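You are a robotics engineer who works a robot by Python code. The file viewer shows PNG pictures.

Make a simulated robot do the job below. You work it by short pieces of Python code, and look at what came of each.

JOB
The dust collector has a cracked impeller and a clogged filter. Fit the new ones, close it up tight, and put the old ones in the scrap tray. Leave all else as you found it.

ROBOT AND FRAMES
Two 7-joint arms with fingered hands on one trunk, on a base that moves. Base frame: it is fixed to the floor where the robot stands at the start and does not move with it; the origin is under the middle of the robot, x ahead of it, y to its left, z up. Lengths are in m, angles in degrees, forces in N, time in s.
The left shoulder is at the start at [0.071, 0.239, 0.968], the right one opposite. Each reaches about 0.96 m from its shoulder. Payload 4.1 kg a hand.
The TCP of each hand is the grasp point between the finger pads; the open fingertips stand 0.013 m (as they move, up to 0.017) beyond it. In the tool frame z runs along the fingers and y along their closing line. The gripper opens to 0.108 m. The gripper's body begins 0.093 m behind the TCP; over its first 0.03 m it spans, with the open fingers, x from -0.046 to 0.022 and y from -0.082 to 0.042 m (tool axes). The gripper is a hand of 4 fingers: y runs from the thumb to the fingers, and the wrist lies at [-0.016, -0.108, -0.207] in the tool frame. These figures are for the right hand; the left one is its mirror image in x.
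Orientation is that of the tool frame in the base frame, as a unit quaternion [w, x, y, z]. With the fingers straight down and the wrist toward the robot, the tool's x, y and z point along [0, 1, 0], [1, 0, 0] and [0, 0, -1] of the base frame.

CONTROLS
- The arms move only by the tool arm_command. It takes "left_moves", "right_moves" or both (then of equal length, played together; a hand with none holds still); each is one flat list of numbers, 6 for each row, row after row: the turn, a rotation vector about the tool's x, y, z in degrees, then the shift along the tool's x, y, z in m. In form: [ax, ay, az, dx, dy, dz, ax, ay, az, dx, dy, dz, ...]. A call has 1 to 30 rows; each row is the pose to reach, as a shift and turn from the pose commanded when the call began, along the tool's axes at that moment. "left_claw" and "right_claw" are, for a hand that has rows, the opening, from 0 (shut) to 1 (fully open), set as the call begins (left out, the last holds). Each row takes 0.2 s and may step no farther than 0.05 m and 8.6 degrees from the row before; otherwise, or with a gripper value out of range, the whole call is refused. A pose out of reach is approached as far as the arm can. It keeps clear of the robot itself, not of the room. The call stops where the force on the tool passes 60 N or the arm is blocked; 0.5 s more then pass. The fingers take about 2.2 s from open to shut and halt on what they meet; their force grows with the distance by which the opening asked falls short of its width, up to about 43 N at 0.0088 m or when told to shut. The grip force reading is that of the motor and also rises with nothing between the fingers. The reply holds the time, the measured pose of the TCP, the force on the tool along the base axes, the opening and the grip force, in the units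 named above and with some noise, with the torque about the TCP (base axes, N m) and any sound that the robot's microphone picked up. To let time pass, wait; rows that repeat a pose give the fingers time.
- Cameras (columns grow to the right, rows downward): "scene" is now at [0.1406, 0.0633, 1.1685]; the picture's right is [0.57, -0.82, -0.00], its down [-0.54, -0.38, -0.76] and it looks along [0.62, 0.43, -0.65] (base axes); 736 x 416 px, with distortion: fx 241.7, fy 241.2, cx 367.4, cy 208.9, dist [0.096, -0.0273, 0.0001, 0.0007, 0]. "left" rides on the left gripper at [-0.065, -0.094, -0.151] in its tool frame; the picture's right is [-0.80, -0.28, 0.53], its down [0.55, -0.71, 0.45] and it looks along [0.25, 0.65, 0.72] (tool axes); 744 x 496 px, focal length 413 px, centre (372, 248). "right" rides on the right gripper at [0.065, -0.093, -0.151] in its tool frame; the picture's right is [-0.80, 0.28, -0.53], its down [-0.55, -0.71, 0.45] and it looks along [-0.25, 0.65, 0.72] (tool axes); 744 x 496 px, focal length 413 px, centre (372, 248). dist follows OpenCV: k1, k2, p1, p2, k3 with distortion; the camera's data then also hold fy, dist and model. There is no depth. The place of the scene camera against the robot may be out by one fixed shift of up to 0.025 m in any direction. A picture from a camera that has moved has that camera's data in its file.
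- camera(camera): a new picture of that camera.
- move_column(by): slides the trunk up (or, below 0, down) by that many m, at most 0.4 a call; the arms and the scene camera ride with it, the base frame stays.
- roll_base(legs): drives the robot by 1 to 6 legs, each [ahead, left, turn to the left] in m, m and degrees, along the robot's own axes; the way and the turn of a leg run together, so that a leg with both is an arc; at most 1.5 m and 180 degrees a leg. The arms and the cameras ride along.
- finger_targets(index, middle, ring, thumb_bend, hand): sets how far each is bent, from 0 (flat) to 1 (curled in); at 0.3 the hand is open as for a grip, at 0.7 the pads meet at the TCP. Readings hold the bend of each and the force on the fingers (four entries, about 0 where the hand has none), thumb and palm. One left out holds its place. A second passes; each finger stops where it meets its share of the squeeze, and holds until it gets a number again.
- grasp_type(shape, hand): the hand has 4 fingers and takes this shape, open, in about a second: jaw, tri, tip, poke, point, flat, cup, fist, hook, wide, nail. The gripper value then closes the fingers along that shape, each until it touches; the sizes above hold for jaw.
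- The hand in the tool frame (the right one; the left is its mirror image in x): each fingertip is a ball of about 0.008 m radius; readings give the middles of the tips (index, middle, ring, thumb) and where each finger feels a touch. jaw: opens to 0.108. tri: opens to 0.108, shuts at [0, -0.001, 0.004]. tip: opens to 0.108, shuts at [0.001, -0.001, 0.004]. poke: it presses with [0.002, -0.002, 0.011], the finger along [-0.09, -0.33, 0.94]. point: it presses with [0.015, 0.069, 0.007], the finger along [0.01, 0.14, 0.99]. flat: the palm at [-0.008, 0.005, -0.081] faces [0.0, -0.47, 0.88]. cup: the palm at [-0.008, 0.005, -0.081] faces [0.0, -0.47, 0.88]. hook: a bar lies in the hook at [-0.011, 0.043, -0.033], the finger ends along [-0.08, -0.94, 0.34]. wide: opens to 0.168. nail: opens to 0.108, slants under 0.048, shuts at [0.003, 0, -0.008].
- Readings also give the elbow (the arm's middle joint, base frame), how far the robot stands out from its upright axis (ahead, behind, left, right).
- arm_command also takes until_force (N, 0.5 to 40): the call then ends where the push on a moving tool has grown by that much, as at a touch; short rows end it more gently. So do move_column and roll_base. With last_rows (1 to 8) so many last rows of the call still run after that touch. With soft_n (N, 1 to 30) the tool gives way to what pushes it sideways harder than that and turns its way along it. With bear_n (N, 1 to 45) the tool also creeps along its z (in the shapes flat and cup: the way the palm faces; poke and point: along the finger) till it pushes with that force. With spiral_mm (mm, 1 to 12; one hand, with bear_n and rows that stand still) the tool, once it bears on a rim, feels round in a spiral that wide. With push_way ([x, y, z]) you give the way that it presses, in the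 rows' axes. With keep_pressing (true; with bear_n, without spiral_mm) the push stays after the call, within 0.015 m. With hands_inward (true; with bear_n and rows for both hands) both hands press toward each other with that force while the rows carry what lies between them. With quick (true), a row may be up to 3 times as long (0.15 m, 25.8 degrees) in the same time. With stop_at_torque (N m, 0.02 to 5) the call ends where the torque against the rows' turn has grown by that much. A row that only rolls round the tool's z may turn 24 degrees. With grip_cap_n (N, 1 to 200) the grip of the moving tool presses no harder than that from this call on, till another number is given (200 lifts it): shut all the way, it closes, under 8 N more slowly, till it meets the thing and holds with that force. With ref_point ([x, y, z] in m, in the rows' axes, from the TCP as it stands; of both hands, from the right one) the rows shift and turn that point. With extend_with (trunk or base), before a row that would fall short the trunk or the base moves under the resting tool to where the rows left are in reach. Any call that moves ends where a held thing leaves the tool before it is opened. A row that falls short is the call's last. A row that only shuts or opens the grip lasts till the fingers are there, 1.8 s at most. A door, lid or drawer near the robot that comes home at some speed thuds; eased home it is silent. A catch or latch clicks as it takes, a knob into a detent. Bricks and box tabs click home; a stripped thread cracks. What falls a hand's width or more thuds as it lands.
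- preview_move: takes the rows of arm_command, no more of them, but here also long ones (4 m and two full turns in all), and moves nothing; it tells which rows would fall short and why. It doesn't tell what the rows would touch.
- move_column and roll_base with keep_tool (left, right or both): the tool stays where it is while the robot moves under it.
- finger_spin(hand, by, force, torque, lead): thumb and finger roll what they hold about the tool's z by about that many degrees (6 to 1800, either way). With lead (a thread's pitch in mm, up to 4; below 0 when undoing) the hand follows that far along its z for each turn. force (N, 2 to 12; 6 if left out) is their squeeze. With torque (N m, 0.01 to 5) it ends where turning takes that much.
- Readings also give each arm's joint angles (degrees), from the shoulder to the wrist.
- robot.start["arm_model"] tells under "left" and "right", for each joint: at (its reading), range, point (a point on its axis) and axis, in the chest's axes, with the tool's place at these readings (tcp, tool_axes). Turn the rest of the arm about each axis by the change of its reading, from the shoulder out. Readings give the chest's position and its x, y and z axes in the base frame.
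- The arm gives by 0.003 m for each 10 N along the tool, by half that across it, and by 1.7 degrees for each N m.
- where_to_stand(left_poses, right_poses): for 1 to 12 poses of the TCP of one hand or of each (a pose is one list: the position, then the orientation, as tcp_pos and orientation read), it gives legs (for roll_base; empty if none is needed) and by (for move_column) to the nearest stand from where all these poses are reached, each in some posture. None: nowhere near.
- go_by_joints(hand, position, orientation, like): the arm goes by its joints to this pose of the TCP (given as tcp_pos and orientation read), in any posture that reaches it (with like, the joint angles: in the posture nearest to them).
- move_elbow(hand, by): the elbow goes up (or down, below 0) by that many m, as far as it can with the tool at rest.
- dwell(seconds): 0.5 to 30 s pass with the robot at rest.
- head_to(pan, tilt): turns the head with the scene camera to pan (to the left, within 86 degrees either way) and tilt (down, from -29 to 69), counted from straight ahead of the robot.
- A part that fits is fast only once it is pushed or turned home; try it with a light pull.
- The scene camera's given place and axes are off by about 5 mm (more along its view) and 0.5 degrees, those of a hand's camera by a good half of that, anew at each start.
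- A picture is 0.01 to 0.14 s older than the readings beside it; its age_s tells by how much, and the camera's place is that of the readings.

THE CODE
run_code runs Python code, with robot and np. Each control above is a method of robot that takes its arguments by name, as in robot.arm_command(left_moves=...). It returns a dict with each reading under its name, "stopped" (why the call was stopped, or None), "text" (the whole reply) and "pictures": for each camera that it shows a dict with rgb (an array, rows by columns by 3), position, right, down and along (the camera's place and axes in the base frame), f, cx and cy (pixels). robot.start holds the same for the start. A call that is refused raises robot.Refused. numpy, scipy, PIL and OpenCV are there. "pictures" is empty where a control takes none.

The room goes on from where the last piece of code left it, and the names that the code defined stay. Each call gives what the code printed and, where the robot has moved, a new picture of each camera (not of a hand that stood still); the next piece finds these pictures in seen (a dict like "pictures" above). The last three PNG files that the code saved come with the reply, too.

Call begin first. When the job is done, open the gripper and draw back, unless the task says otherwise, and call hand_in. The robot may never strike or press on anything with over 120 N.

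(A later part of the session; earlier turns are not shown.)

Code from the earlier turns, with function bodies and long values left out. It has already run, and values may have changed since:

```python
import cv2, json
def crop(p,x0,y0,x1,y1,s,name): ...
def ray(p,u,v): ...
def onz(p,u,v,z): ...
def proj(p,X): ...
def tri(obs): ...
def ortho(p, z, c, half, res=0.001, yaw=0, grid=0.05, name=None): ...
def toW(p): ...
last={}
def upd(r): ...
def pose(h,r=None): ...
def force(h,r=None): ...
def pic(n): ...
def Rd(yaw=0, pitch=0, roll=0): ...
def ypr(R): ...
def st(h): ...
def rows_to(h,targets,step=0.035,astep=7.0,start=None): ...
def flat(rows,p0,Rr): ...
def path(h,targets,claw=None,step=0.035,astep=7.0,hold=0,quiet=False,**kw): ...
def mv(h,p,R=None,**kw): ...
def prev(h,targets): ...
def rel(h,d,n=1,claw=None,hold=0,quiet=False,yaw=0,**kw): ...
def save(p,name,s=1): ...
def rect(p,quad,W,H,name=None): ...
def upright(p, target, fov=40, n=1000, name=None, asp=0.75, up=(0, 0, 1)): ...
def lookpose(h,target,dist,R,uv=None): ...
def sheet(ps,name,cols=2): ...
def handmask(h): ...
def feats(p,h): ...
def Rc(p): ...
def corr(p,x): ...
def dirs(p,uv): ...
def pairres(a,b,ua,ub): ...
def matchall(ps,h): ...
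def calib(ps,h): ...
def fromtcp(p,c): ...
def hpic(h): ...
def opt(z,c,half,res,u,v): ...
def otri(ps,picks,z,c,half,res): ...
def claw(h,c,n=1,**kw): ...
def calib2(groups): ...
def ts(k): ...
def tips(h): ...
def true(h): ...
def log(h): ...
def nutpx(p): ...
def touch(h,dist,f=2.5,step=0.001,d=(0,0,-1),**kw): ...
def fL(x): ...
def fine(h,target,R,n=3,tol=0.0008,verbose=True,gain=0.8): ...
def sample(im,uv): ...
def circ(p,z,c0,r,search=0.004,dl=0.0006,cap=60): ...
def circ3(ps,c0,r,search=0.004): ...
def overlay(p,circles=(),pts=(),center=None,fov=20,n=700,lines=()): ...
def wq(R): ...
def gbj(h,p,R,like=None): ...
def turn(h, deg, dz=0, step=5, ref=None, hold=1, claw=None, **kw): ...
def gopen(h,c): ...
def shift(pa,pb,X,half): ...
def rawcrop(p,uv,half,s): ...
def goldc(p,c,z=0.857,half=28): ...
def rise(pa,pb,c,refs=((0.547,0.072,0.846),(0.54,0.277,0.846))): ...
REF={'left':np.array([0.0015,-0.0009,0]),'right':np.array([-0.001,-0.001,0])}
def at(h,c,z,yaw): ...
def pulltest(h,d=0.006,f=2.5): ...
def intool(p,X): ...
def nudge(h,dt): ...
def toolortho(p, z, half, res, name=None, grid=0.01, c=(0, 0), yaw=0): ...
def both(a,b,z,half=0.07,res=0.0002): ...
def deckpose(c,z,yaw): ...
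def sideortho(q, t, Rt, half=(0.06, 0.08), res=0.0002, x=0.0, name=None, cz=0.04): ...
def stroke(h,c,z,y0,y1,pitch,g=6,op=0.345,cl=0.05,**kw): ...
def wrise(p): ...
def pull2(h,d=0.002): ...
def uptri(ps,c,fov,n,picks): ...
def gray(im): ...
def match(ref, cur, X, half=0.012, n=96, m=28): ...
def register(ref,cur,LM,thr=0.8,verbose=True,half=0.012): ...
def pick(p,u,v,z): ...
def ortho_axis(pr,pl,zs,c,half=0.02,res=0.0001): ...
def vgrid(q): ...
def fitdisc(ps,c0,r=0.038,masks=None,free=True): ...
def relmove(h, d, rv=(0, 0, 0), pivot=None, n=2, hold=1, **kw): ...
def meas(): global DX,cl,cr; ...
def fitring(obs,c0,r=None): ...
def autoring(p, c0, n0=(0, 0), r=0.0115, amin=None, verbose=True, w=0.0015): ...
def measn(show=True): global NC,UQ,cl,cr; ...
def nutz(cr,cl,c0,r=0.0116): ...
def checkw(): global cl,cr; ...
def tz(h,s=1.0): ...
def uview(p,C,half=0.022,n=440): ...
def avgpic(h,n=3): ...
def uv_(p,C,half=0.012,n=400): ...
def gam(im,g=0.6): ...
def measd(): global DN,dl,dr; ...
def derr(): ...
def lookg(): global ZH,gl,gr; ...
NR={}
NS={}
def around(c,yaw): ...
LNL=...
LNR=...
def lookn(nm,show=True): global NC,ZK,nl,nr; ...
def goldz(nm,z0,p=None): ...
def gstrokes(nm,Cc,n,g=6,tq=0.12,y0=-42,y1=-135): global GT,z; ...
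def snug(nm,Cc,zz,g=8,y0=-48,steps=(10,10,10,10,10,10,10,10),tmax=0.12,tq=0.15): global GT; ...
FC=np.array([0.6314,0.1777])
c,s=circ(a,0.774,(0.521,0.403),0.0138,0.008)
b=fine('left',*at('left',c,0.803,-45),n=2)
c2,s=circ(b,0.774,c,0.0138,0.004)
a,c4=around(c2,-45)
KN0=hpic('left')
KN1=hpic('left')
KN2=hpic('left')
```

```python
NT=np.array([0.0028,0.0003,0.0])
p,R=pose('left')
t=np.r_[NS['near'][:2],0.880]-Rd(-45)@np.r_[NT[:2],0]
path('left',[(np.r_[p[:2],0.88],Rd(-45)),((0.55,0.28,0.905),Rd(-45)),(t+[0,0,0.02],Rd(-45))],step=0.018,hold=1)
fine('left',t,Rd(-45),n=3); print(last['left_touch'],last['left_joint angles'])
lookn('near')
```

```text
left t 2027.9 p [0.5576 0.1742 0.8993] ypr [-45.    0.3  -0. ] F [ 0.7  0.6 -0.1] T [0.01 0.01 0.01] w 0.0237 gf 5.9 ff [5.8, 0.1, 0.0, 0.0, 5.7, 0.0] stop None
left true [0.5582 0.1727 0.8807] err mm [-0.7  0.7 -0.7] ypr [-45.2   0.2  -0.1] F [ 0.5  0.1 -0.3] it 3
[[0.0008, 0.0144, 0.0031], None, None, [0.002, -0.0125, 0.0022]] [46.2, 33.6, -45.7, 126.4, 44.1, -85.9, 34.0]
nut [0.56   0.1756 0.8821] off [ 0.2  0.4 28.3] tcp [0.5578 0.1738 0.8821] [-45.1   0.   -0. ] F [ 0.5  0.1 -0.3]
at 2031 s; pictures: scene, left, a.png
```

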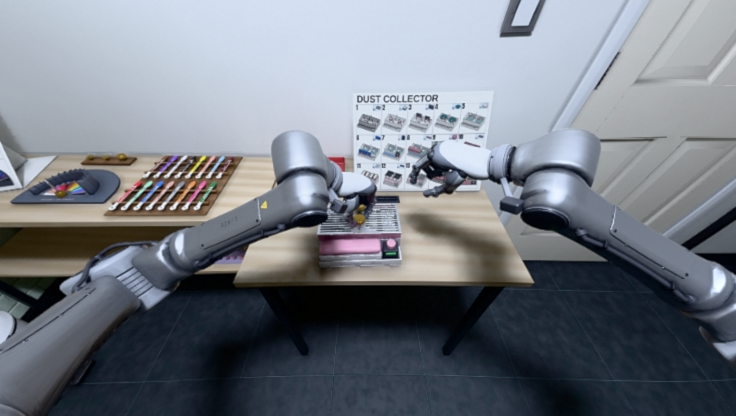

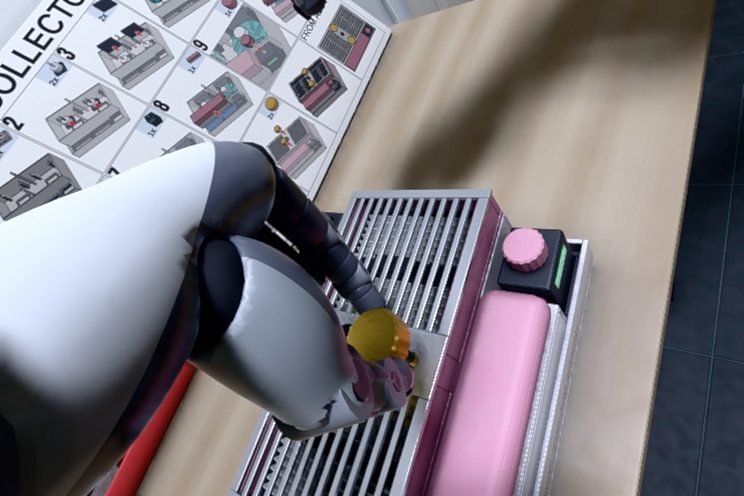

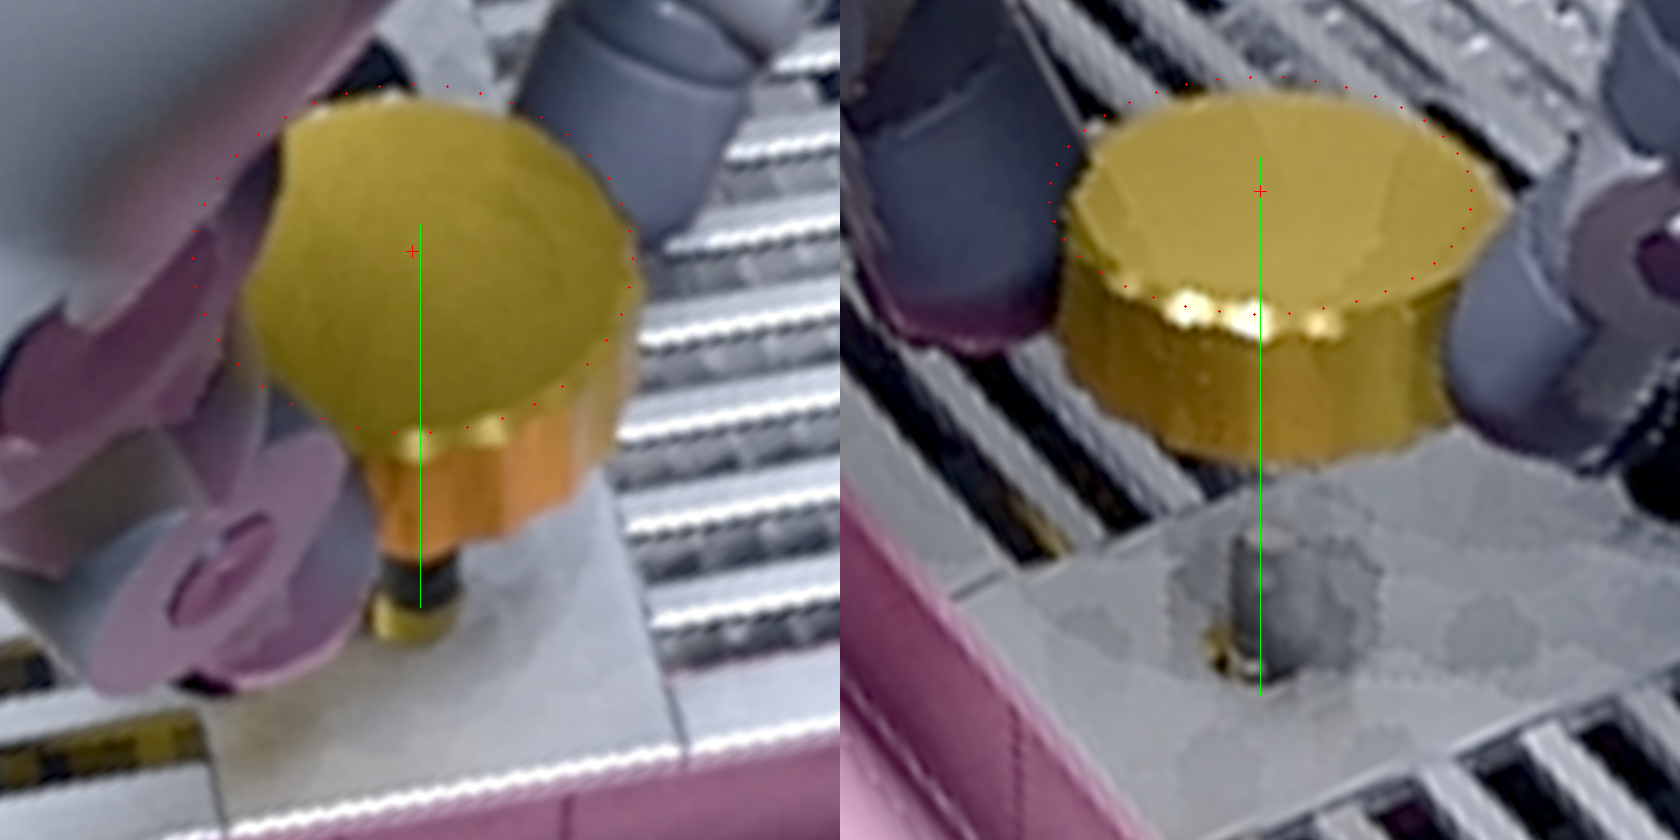

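```python
pl=[(300,130),(350,108),(410,100),(470,108),(520,125),(580,175),(620,235),(628,275),(610,330),(560,390),(490,420),(420,430),(360,428)]
pr=[(u-840,v) for u,v in [(1075,205),(1100,155),(1150,122),(1220,100),(1290,95),(1360,103),(1430,130),(1480,168),(1500,205),(1440,275),(1370,302),(1290,310),(1210,298),(1130,270),(1090,240)]]
x,e=fitring([(ZK[0],pl),(ZK[1],pr)],NC); print(x[:3],np.degrees(x[3:5]),x[5],e,(x[:3]-NS['near'])*1000)
for ob in ([(ZK[0],pl)],[(ZK[1],pr)]):
    y,e=fitring(ob,x[:3],x[5]); print(y[:3],np.degrees(y[3:5]),e)
NT=intool(nl,x[:3]); print(NT)
```

```text
[0.5605 0.1753 0.8811] [-0.3682 -0.7903] 0.012774871162788111 2.0730390776590393 [ 0.77    0.0983 27.297 ]
[0.5581 0.1757 0.8836] [1.5566 0.0656] 0.37539796985331003
[0.5553 0.1635 0.8902] [-2.7768  2.3318] 0.2946895306934899
[0.0029 0.0009 0.001 ]
at 2031 s; pictures: none, as the robot has not moved
```

```python
relmove('left',(-0.0015,0.0,-0.011),n=5); lookn('near')
```

```text
nut [0.5579 0.1782 0.8742] off [-1.8  3.  20.4] tcp [0.5552 0.1768 0.8752] [-45.3  -0.6  -0.7] F [-1.3  0.  -0.6]
at 2033 s; pictures: scene, left, a.png
```

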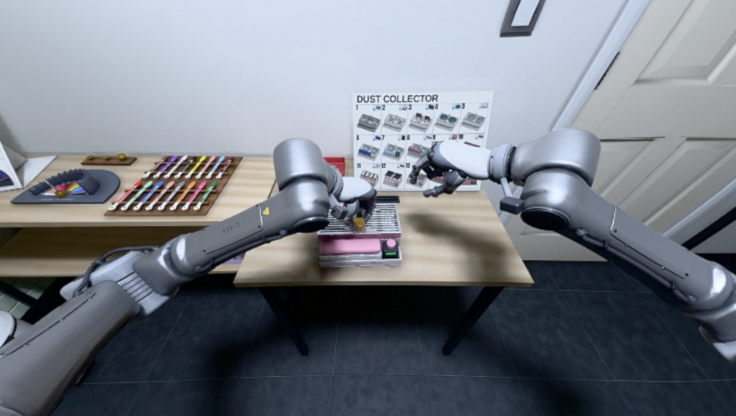

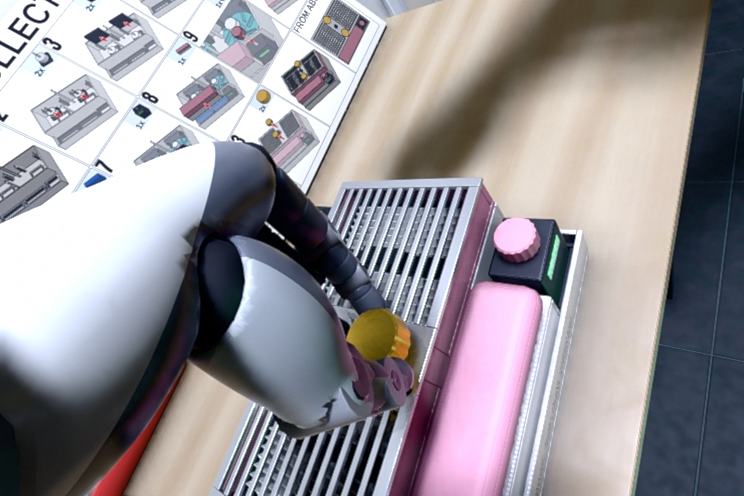

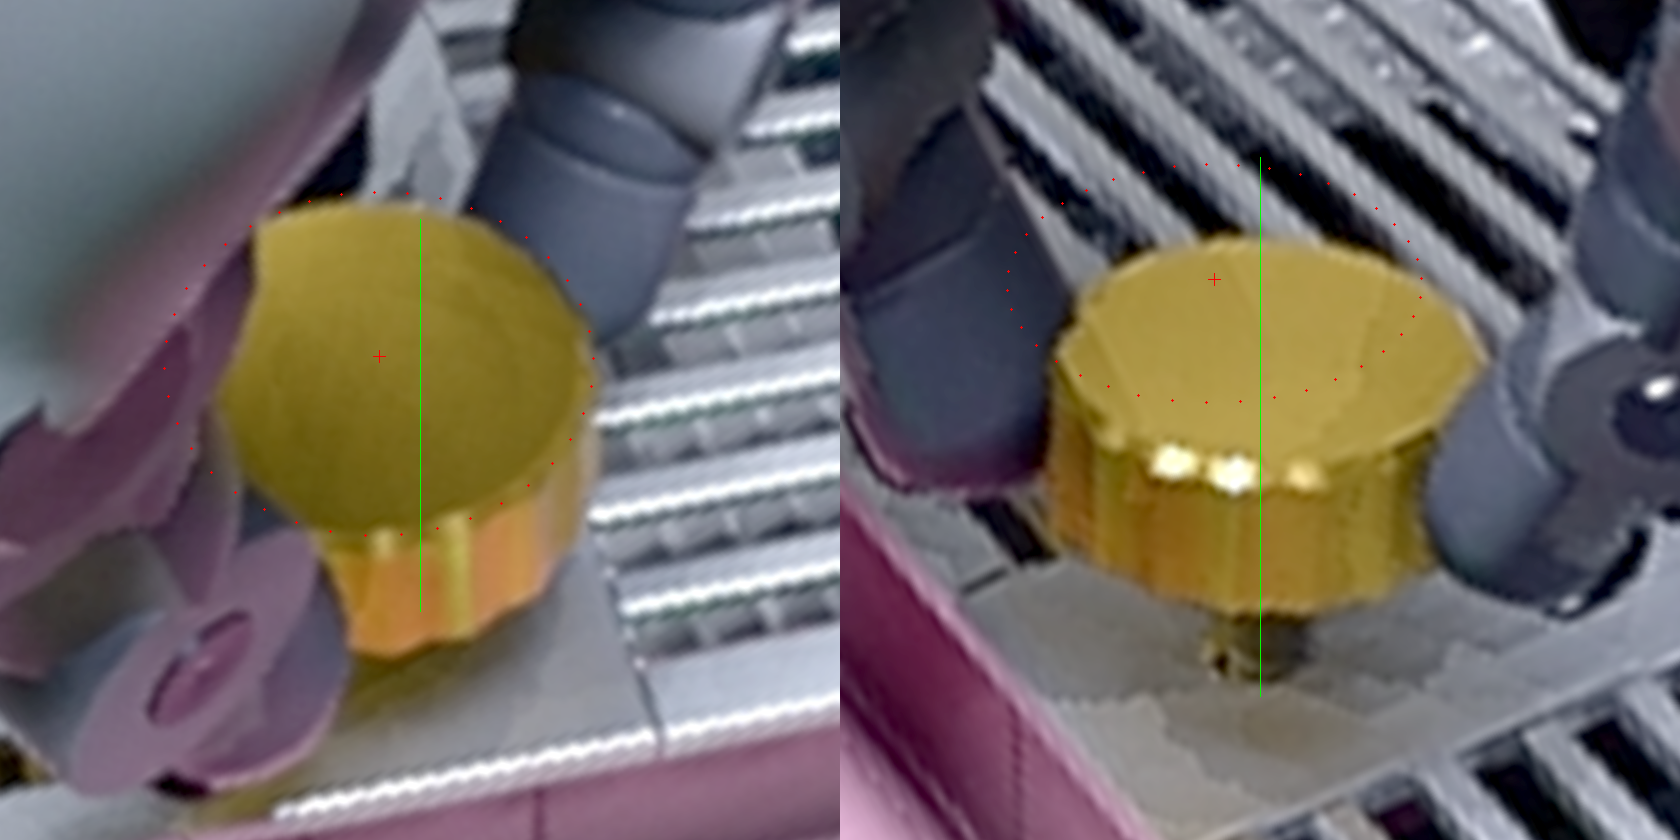

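```python
ref=NR['near'][0]
LNL['near']=[pick(ref,u,v,z) for u,v,z in [(352,190,.8455),(488,189,.8455),(522,245,.825),(585,240,.79),(490,295,.82),(545,300,.82),(447,338,.8455),(432,405,.8455),(235,480,.8455),(463,360,.825),(560,268,.805),(500,280,.812)]]
cur=hpic('left'); print(cur['ttrue']); nl=register(ref,cur,LNL['near'],thr=0.75,half=0.009); print(nl['ttrue'])
lookn('near')
```

```text
[0.5575 0.1726 0.8698]
reg n 11 dp [-0.7  1.8  0.2] dr [-0.18  0.12  0.05] res [0.2, 1.2, 0.5, 0.2, 0.2, 0.6, 3.0, 0.1, 0.7, 0.1, 0.4]
[0.5565 0.174  0.8698]
nut [0.5594 0.1758 0.8692] off [-0.3  0.7 15.4] tcp [0.5567 0.1744 0.8702] [-45.3   0.2  -0.5] F [-1.3  0.  -0.6]
at 2033 s; pictures: a.png
```

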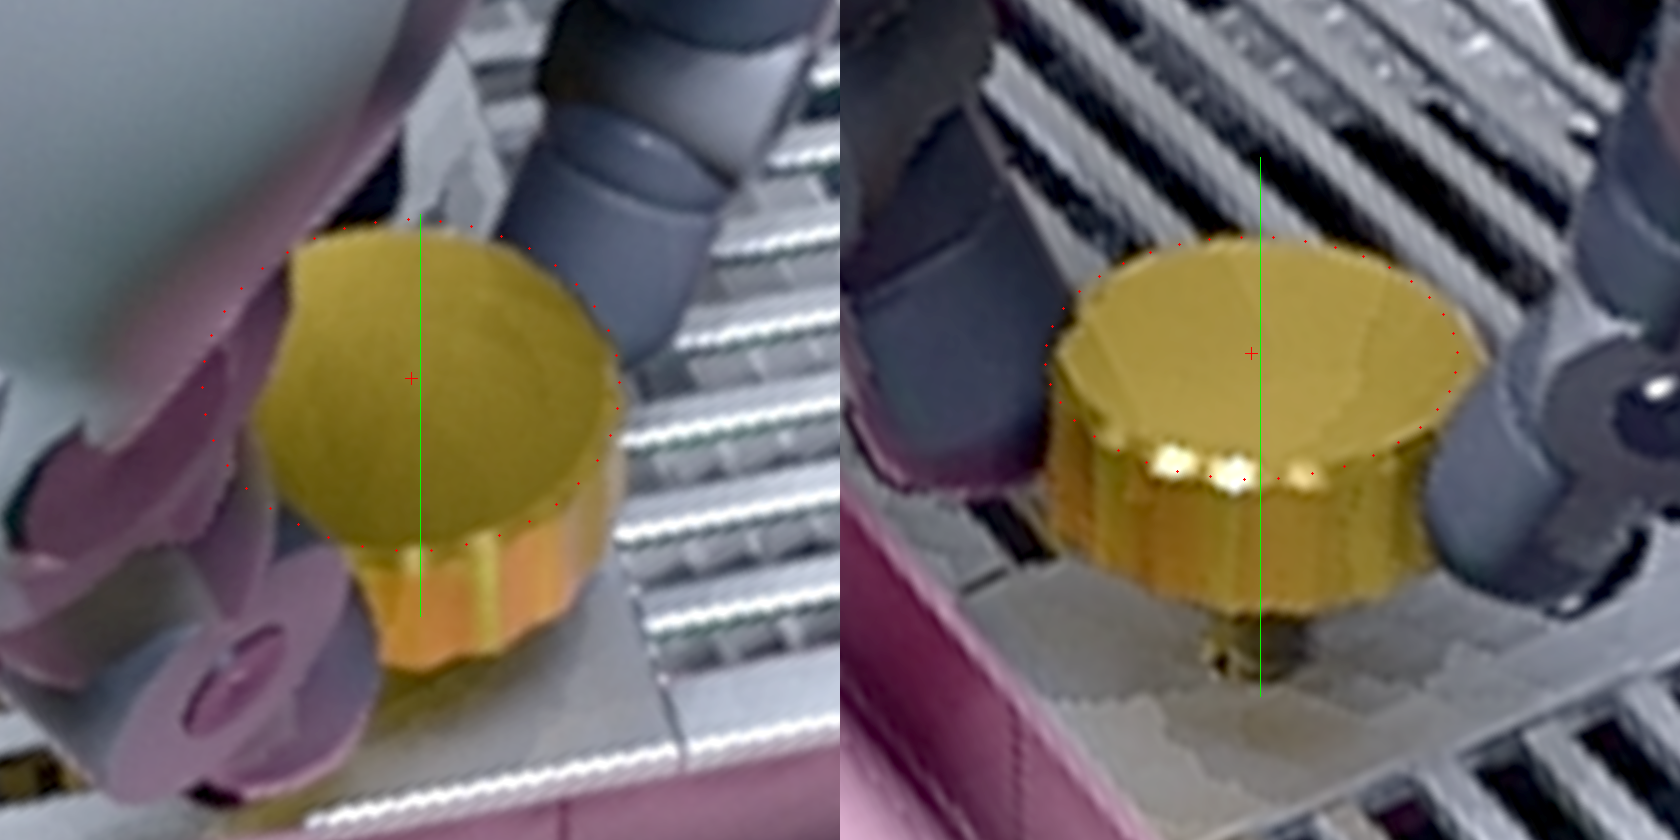

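```python
relmove('left',(0.0,-0.0006,-0.0008),n=2); lookn('near',False)
d=(NS['near'][:2]+[-0.0002,0.0001]-NC[:2])*0.5
r=relmove('left',(d[0],d[1],-0.009),n=15,until_force=2.0); print(r['stopped'],r.get('sound')); lookn('near'); print(last['left_touch'])
print(goldz('near',0.862)[0])
```

```text
nut [0.5591 0.1751 0.8695] off [-0.6 -0.  15.7] tcp [0.5564 0.1737 0.8705] [-45.3  -0.1  -0.3] F [0.  0.5 0.4]
stopped in row 12 (left hand): the force on the tool changed by as much as was asked; the commanded pose now lies on the row's line, as far along as the tool got None
nut [0.5593 0.1754 0.8625] off [-0.4  0.2  8.7] tcp [0.5566 0.174  0.8635] [-45.2   0.2  -0.5] F [ 0.2 -0.1 -0.8]
[[0.0001, 0.0137, 0.0034], None, None, [0.0014, -0.0127, 0.001]]
0.8630081861871974
at 2036 s; pictures: scene, left, a.png
```

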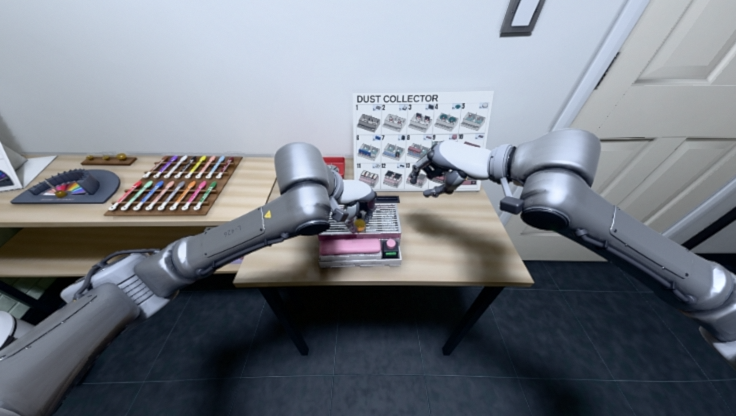

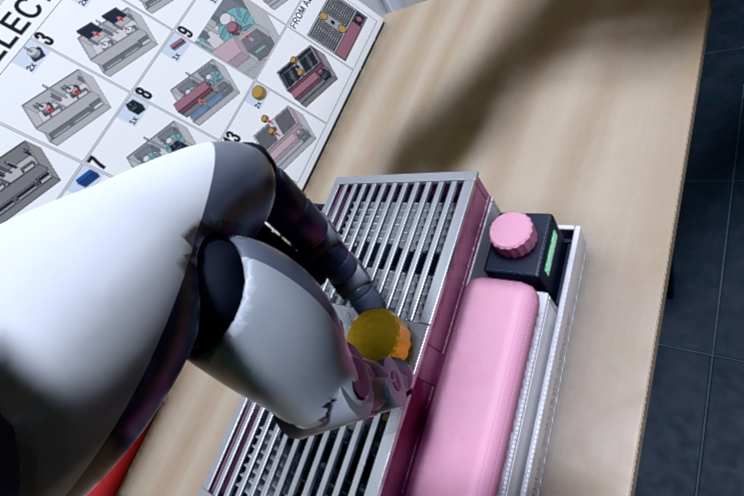

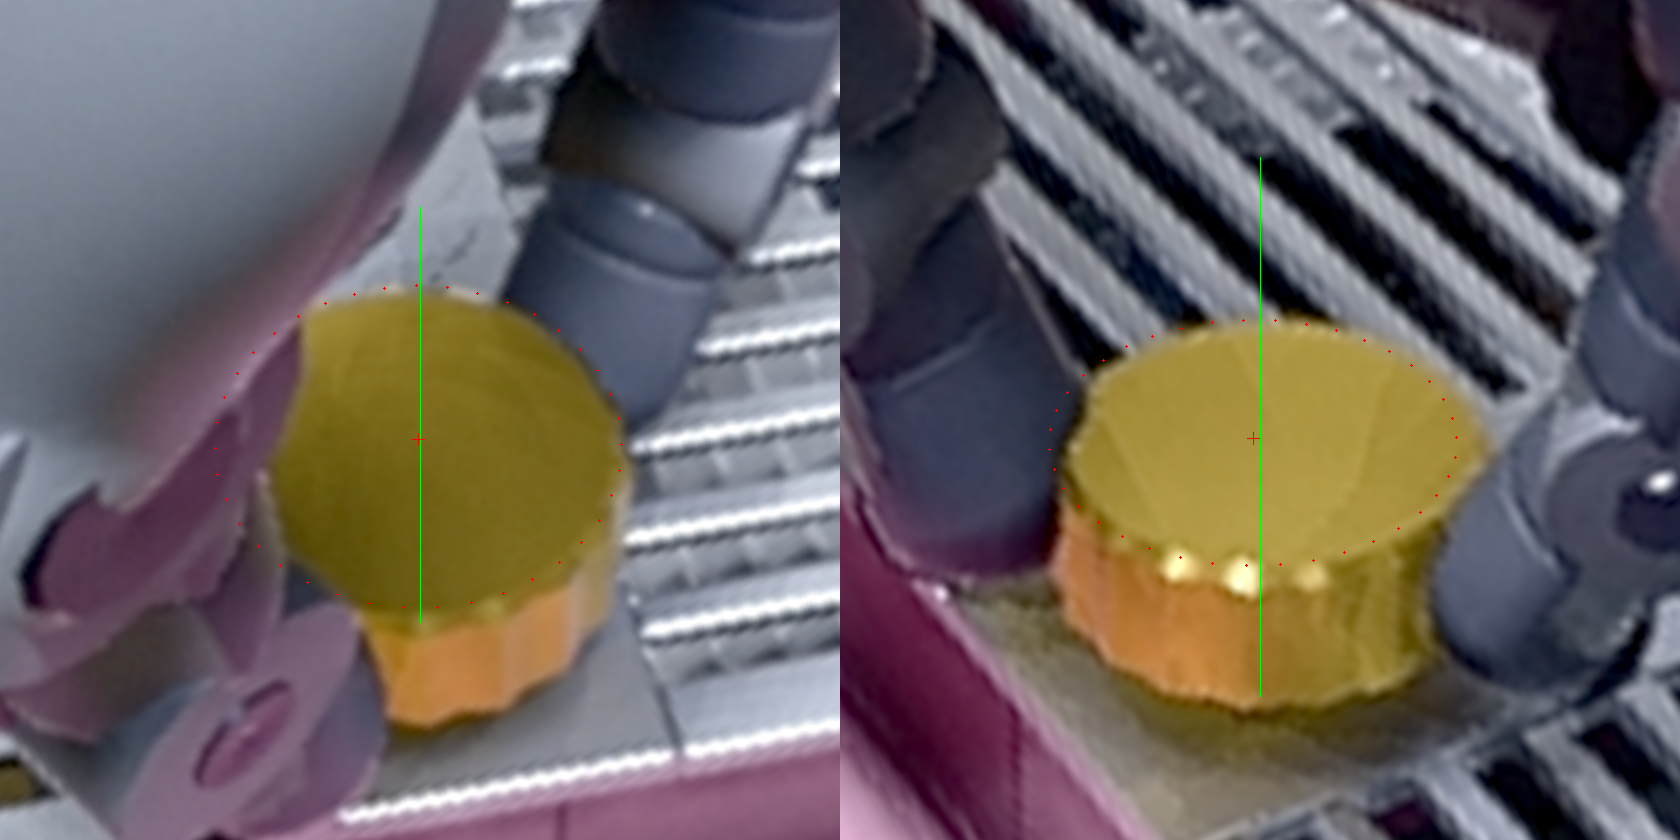

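```python
r=relmove('left',(0,0,-0.0012),n=3,until_force=2.0); print(r['stopped'],force('left').round(1),goldz('near',0.862)[0])
r=turn('left',-88,dz=-0.0004,step=4,ref=np.array([0.002,0.0,0]),hold=2,stop_at_torque=0.12); st('left'); print(r.get('sound'))
gopen('left',0.345)
REF['left']=np.array([0.0015,-0.0007,0])
NCn=np.array([0.5588,0.1744]); z=0.8614; GT=88; GQ=[]
r=gstrokes('near',NCn,3,y0=-44,y1=-130)
```

```text
None [-0.1  1.   0.6] 0.8614884657133908
left t 2043.1 p [0.5577 0.1758 0.8618] ypr [-133.1    0.    -0.2] F [2.1 2.7 1.2] T [-0.05  0.01  0.02] w 0.0225 gf 6.4 ff [4.4, 0.0, 0.0, 0.0, 7.1, 0.0] stop None
None
z0 0.8614 z1 0.8610 yaw -130 w 0.0193 0.0217 gf 6.1 tipy -0.5 F0 [-0.8 -0.9  0.1] F1 [-0.1  1.3  1.2] Tz 0.02  
z0 0.8603 z1 0.8608 yaw -130 w 0.0214 0.0208 gf 5.7 tipy -0.5 F0 [1.4 0.4 0.5] F1 [0.2 1.8 0.1] Tz 0.03  
z0 0.8604 z1 0.8597 yaw -130 w 0.021 0.0232 gf 6.2 tipy -0.8 F0 [-0.   0.7  0.7] F1 [0.3 1.6 0.7] Tz 0.07  
GT 346 nut top 0.86066 [47.9, 37.2, -52.3, 125.8, 42.6, -79.9, 38.7]
at 2080 s; pictures: scene, left, a.png
```

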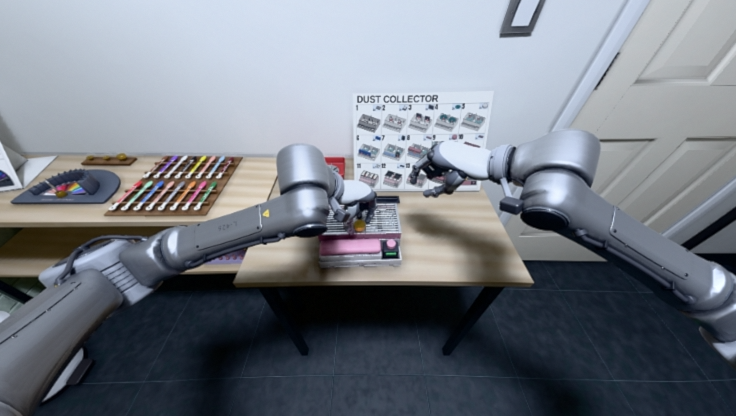

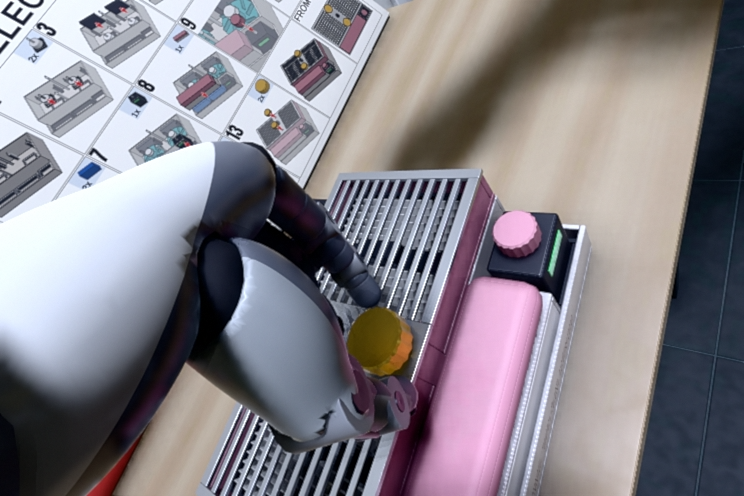

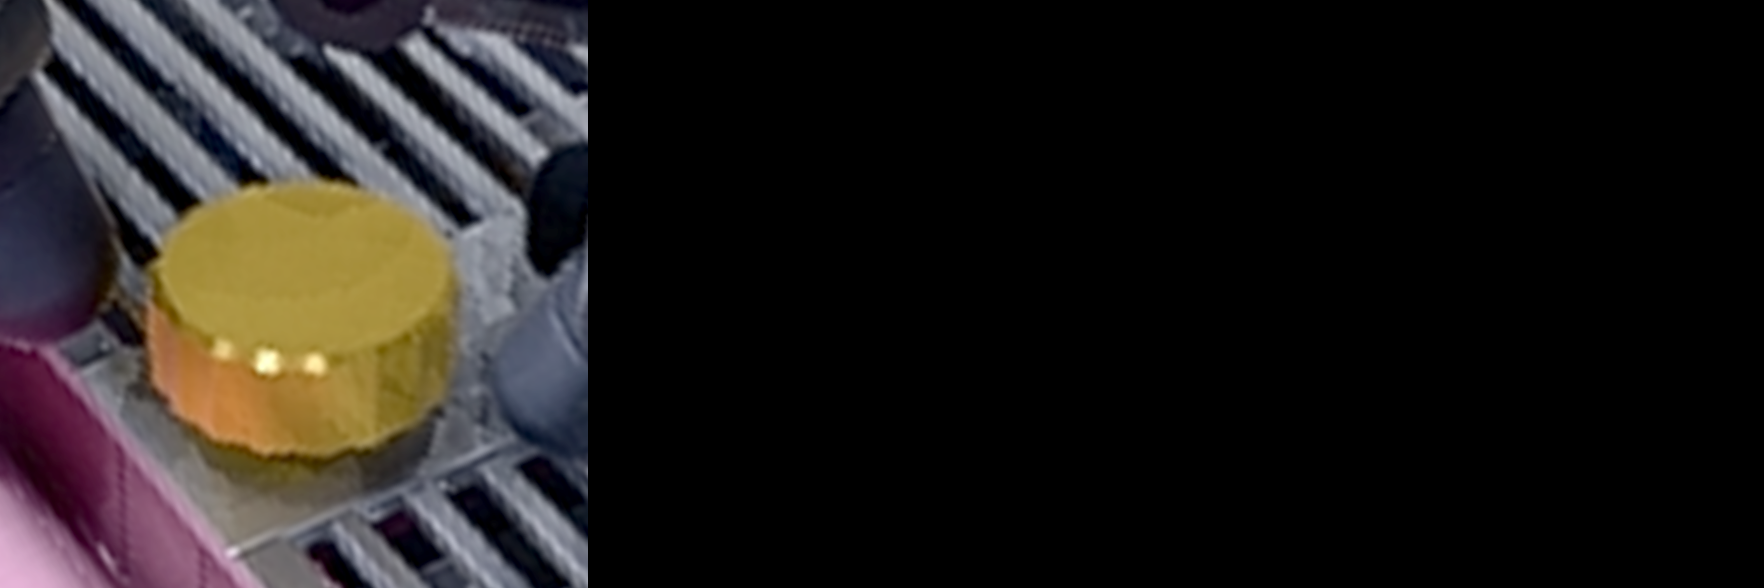

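```python
NCn=np.array([0.5589,0.1748]); z=0.8604
for j in range(3):
    z=max(z,0.8598)
    r=gstrokes('near',NCn,3,y0=-44,y1=-130)
    if r['stopped']: break
```

```text
z0 0.8607 z1 0.8598 yaw -130 w 0.021 0.0229 gf 6.2 tipy -0.9 F0 [ 1.  -0.7  1.1] F1 [-3.2  3.   1.4] Tz 0.04  
z0 0.8595 z1 0.8595 yaw -130 w 0.0217 0.0212 gf 5.9 tipy -0.6 F0 [-0.7  0.2  0.6] F1 [0.3 2.5 0.9] Tz 0.01  
z0 0.8594 z1 0.8587 yaw -130 w 0.0237 0.0215 gf 5.6 tipy -1.1 F0 [-0.2 -0.8  0.7] F1 [ 0.9 -1.4  0.1] Tz 0.06  
GT 604 nut top 0.8607 [50.9, 39.8, -56.3, 126.0, 42.9, -77.1, 41.6]
z0 0.8590 z1 0.8584 yaw -130 w 0.0214 0.0237 gf 6.2 tipy -0.5 F0 [0.7 1.9 1.6] F1 [0.6 0.6 2.4] Tz 0.02  
z0 0.8597 z1 0.8587 yaw -130 w 0.0213 0.0243 gf 5.8 tipy -0.7 F0 [ 3.7 -0.1  1.8] F1 [ 1.7 -2.1  0.6] Tz 0.01  
z0 0.8592 z1 0.8592 yaw -130 w 0.0215 0.0215 gf 6.3 tipy 0.0 F0 [ 2.2 -1.6  0.6] F1 [-1.1  2.3 -0.8] Tz -0.01  
GT 862 nut top 0.86031 [54.4, 43.1, -61.0, 126.5, 43.8, -72.2, 45.5]
z0 0.8600 z1 0.8588 yaw -130 w 0.0227 0.0237 gf 5.9 tipy -0.3 F0 [ 0.4 -1.5  1.4] F1 [-0.6  3.1  1.7] Tz 0.04  
z0 0.8594 z1 0.8598 yaw -130 w 0.0243 0.0256 gf 5.7 tipy -0.6 F0 [ 2.3 -1.1  2.4] F1 [ 1.  -0.2  2.1] Tz 0.02  
z0 0.8589 z1 0.8597 yaw -130 w 0.0195 0.0195 gf 5.7 tipy 0.0 F0 [ 2.6 -2.   2.1] F1 [ 2.8 -0.1  2.6] Tz 0.08  
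GT 1120 nut top 0.85979 [57.9, 45.6, -66.0, 126.8, 43.5, -68.3, 49.2]
at 2180 s; pictures: scene, a.png
```

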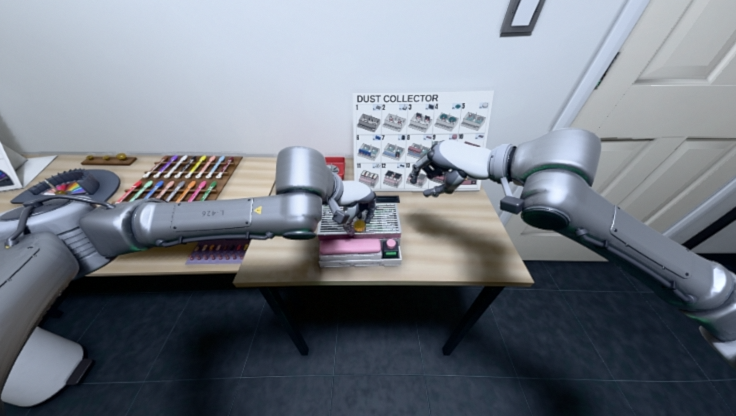

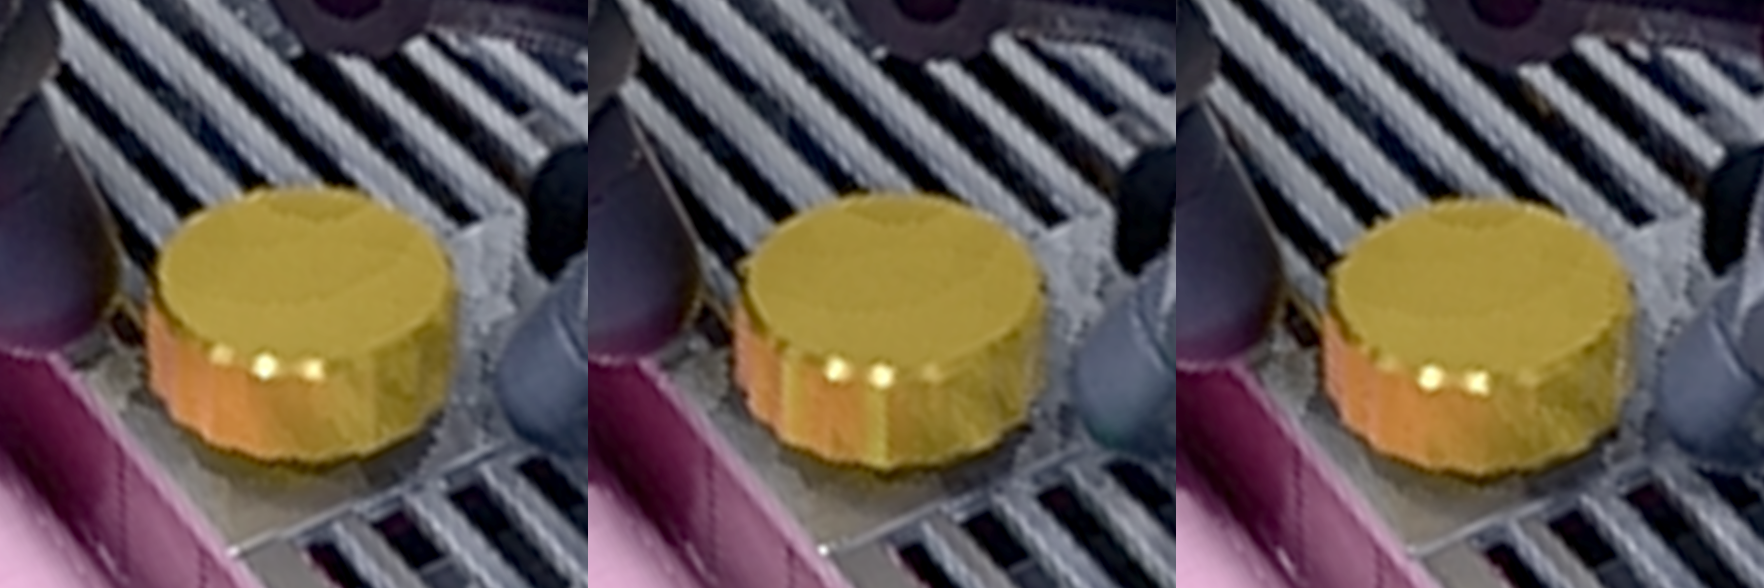

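```python
NCn=np.array([0.5593,0.1747])
for k in range(8):
    z=0.8603
    r=gstrokes('near',NCn,1,g=6.5,tq=0.10,y0=-44,y1=-119)
    if r['stopped']: break
```

```text
z0 0.8606 z1 0.8574 yaw -119 w 0.0254 0.025 gf 6.5 tipy 0.0 F0 [1.2 0.1 1.7] F1 [ 0.5 -1.  -0.3] Tz -0.02  
GT 1195 nut top 0.85956 [59.8, 46.1, -68.3, 126.3, 44.0, -67.2, 49.9]
z0 0.8604 z1 0.8594 yaw -119 w 0.0247 0.0233 gf 6.5 tipy -0.8 F0 [ 1.6 -1.4  3.2] F1 [3.  0.6 4.9] Tz 0.13  
GT 1270 nut top 0.85924 [60.4, 46.2, -69.1, 126.1, 44.1, -66.8, 50.5]
z0 0.8595 z1 0.8583 yaw -119 w 0.0252 0.0247 gf 6.2 tipy -0.0 F0 [2.2 0.6 1.8] F1 [ 3.8 -0.1  1.9] Tz 0.03  
GT 1345 nut top 0.85913 [62.8, 47.5, -72.1, 126.4, 44.0, -64.5, 52.6]
z0 0.8602 z1 0.8591 yaw -119 w 0.0239 0.0234 gf 6.5 tipy -0.4 F0 [ 0.7 -0.2  2.5] F1 [0.5 0.8 3.2] Tz 0.04  
Traceback (most recent call last):
  File "code183", line 4, in <module>
    r=gstrokes('near',NCn,1,g=6.5,tq=0.10,y0=-44,y1=-119)
  File "code168", line 22, in gstrokes
    h,q=goldz(nm,z); GQ.append(q); print('GT',GT,'nut top',round(h,5),last['left_joint angles'])
        ~~~~~^^^^^^
  File "code168", line 6, in goldz
    g=np.diff(prof); k=rows[0]-15+np.argmax(g[rows[0]-15:rows[0]+15]); w=np.clip(g[k-8:k+9],0,None); top=(np.arange(k-8,k+9)*w).sum()/w.sum()+0.5
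                       ~~~~^^^
IndexError: index 0 is out of bounds for axis 0 with size 0
at 2220 s; pictures: scene, left, a.png
```

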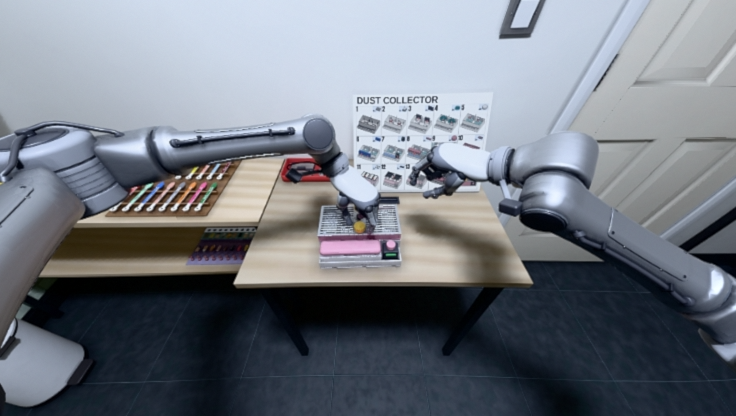

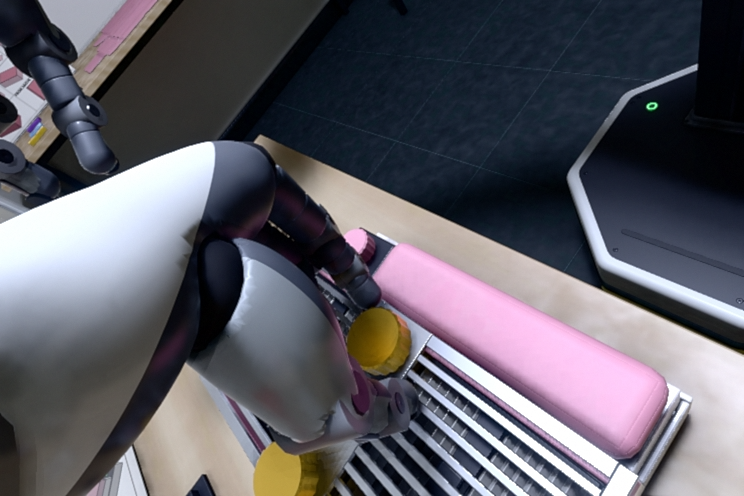

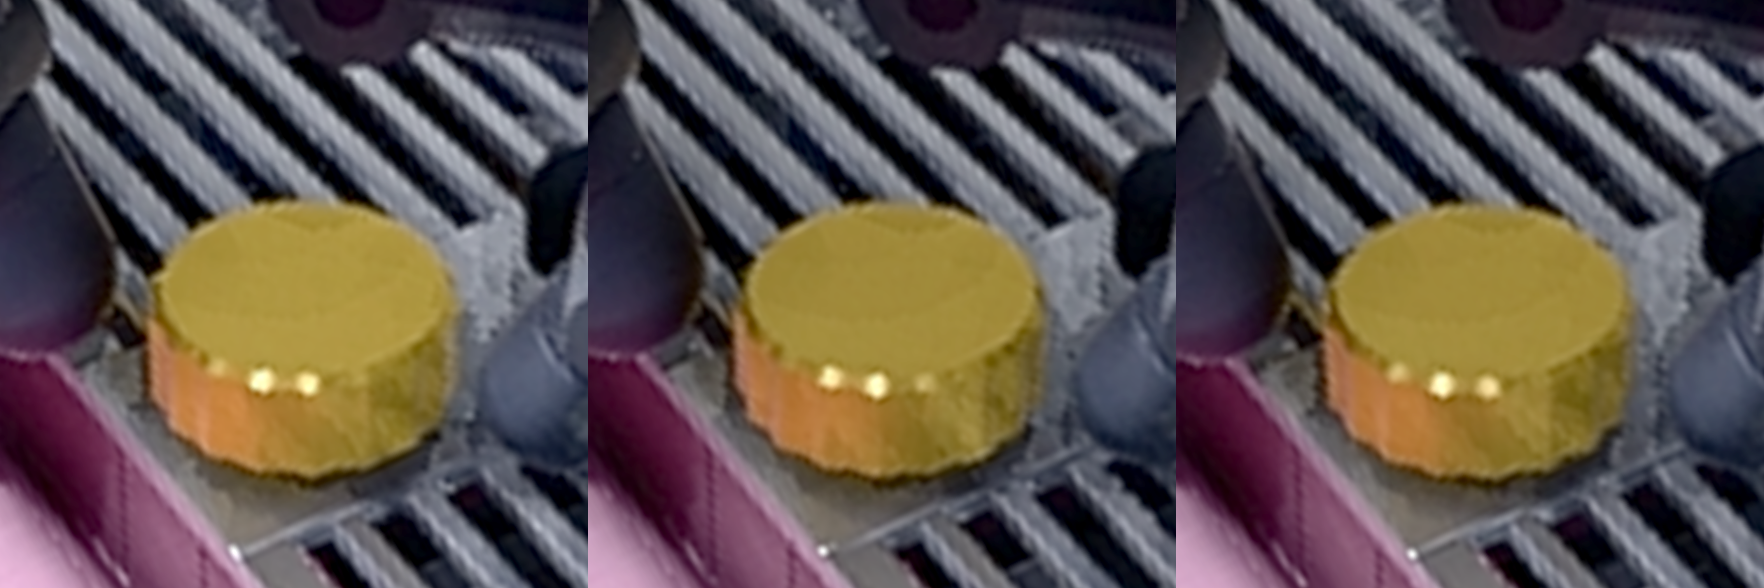

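```python
st('left'); print(last['left_touch'],last['left_fingertips'],last['left_joint angles'])
relmove('left',(0,0,0.006),n=4); st('left'); print(last['left_touch'])
a=hpic('left'); b=hpic('right')
c=register(NR['near'][1],b,[X for X in LNR if X[2]>0.8 and X[0]<0.66]); d=register(NR['near'][1],b,[X for X in LNR if X[2]<0.8 or X[0]>0.66])
sheet([NR['near'][1],b],'a.png')
```

```text
left t 2220.5 p [0.5575 0.1763 0.8595] ypr [-116.2   -0.3   -1. ] F [0.1 0.3 2.9] T [-0.04  0.03 -0.01] w 0.0362 gf 0.0 ff [3.6, 0.0, 0.0, 0.1, 0.0, 0.0] stop None
[[-0.0003, 0.0288, 0.0131], None, None, None] [[-0.0015, 0.0257, 0.0052], [0.0096, -0.0045, -0.0506], [0.0268, -0.0084, -0.0597], [0.0018, -0.0278, 0.0024]] [73.4, 43.8, -69.3, 102.5, 111.3, -64.6, -50.6]
left t 2221.9 p [0.5587 0.1761 0.8635] ypr [-116.5   -0.4   -1. ] F [-0.1 -0.4  0.8] T [ 0.01  0.01 -0.01] w 0.0362 gf 0.1 ff [0.0, 0.1, 0.1, 0.0, 0.0, 0.0] stop None
[[-0.0003, 0.0288, 0.0131], None, None, None]
reg n 5 dp [ 1.5 -1.7  1.1] dr [-0.07 -0.    0.11] res [0.3, 1.2, 0.1, 0.0, 0.1]
reg n 4 dp [ 0.7 -1.1  0.7] dr [-0.07 -0.08 -0.05] res [0.1, 0.1, 0.0, 0.0]
at 2222 s; pictures: scene, left, a.png
```

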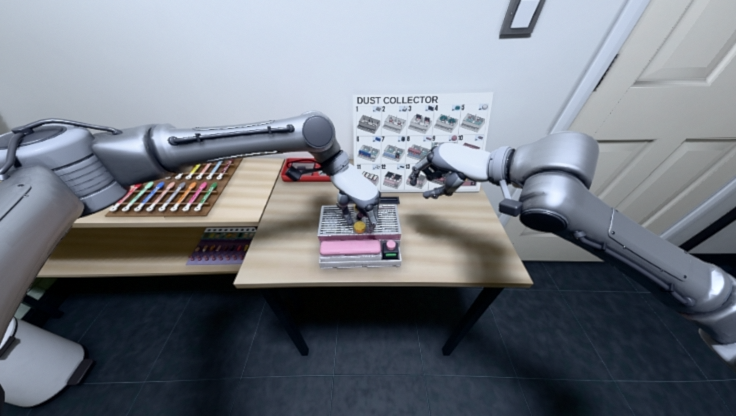

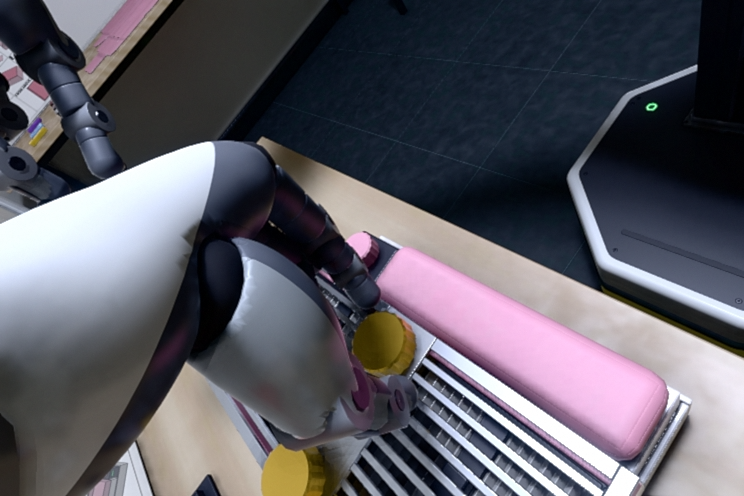

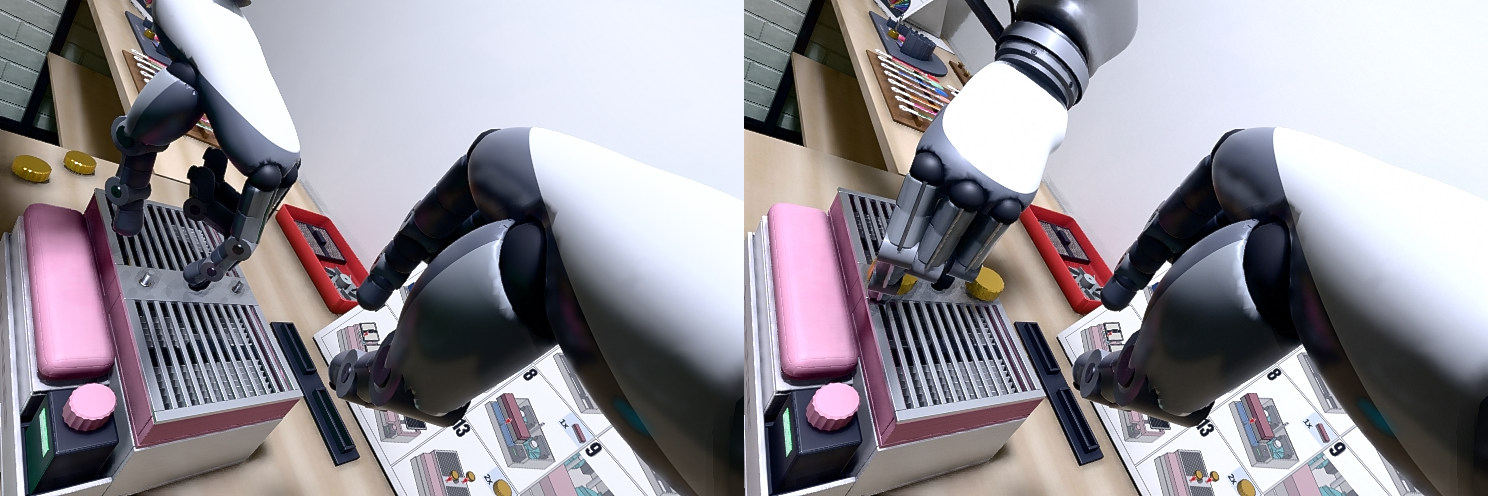

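```python
def snug(nm,Cc,zz,g=8,y0=-46,steps=(10,)*7,tmax=0.12,tq=0.15):
    global GT
    t,Rt,p=true('left'); d=y0-ypr(Rt)[0]
    if abs(d)>3: turn('left',d,step=7,ref=REF['left'],hold=0)
    p=fine('left',*at('left',Cc,zz,y0),n=3,verbose=False)
    T0=tz('left')[0]
    claw('left',0.05,n=2,grip_cap_n=g); print('z',p['ttrue'][2].round(4),'free',T0,'grip',tz('left'),force('left').round(1),last['left_grip_width'],last['left_touch'][0],last['left_touch'][3])
    for s in steps:
        r=turn('left',-s,dz=0,step=2.5,ref=REF['left'],hold=1,stop_at_torque=tq); T=tz('left'); GT+=s
        print(s,ypr(pose('left')[1]).round(0)[0],T,force('left').round(1),last['left_grip_width'],r['stopped'] or '',r.get('sound') or '')
        if r['stopped'] or T[0]-T0>tmax: break
    gopen('left',0.345); relmove('left',(0,0,0.003),n=2,hold=0)
    t,Rt,p=true('left'); turn('left',-44-ypr(Rt)[0],step=7,ref=REF['left'],hold=0)
    h,q=goldz(nm,zz); GQ.append(q); print('GT',GT,'nut top',round(h,5))
    sheet([cv2.resize(gam(q['rgb'],0.75),None,fx=0.7,fy=0.7) for q in GQ[-3:]],'a.png',cols=3)
    return T[0]-T0
NCn=np.array([0.5596,0.1747]); GT=1420
for k in range(4):
    T=snug('near',NCn,0.8612,g=7,steps=(24,24,24),tmax=0.08,tq=0.11)
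    if T>0.07: break
```

```text
z 0.8613 free 0.0 grip (0.01, 0.022) [-0.7 -3.2  0. ] 0.0227 [0.001, 0.0145, 0.0024] [0.0025, -0.0134, 0.0034]
24 -70.0 (0.027, 0.012) [-0.2 -1.2  0.1] 0.0238  
24 -94.0 (0.027, 0.021) [0.  2.1 0.2] 0.0231  
24 -118.0 (0.027, 0.005) [0.2 2.2 0.1] 0.0235  
GT 1492 nut top 0.85873
z 0.8629 free -0.003 grip (0.007, 0.019) [ 0.  -1.   0.4] 0.0249 [0.0019, 0.0141, 0.0055] [0.0013, -0.0153, 0.0054]
24 -70.0 (0.013, 0.025) [-0.7 -3.   2.7] 0.0232  
24 -94.0 (0.037, 0.009) [-2.6 -0.   4.6] 0.0232  
24 -118.0 (0.047, 0.026) [-0.8 -0.8  4.2] 0.0229  
GT 1564 nut top 0.85867
z 0.8611 free 0.02 grip (-0.06, 0.008) [ 0.8 -0.5  0.6] 0.0237 [0.0004, 0.0151, 0.0044] [-0.0008, -0.0137, 0.0025]
24 -70.0 (0.063, 0.009) [ 0.3 -1.9  1.2] 0.0251  
24 -94.0 (0.077, 0.026) [ 0.8 -0.4  0.9] 0.0244  
24 -118.0 (0.03, 0.014) [-1.5 -0.2 -0.7] 0.0247  
GT 1636 nut top 0.8588
z 0.8638 free 0.0 grip (-0.03, 0.008) [ 0.  -0.7  2. ] 0.0248 [0.0004, 0.0154, 0.005] [0.0004, -0.0138, 0.0058]
24 -70.0 (0.077, 0.005) [ 0.4 -0.9  4.1] 0.0237  
24 -94.0 (0.053, 0.026) [-0.1 -0.9  4.8] 0.0227  
24 -118.0 (0.003, 0.012) [-1.3  1.5  5.2] 0.0251  
GT 1708 nut top 0.85947
at 2322 s; pictures: scene, left, a.png
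```

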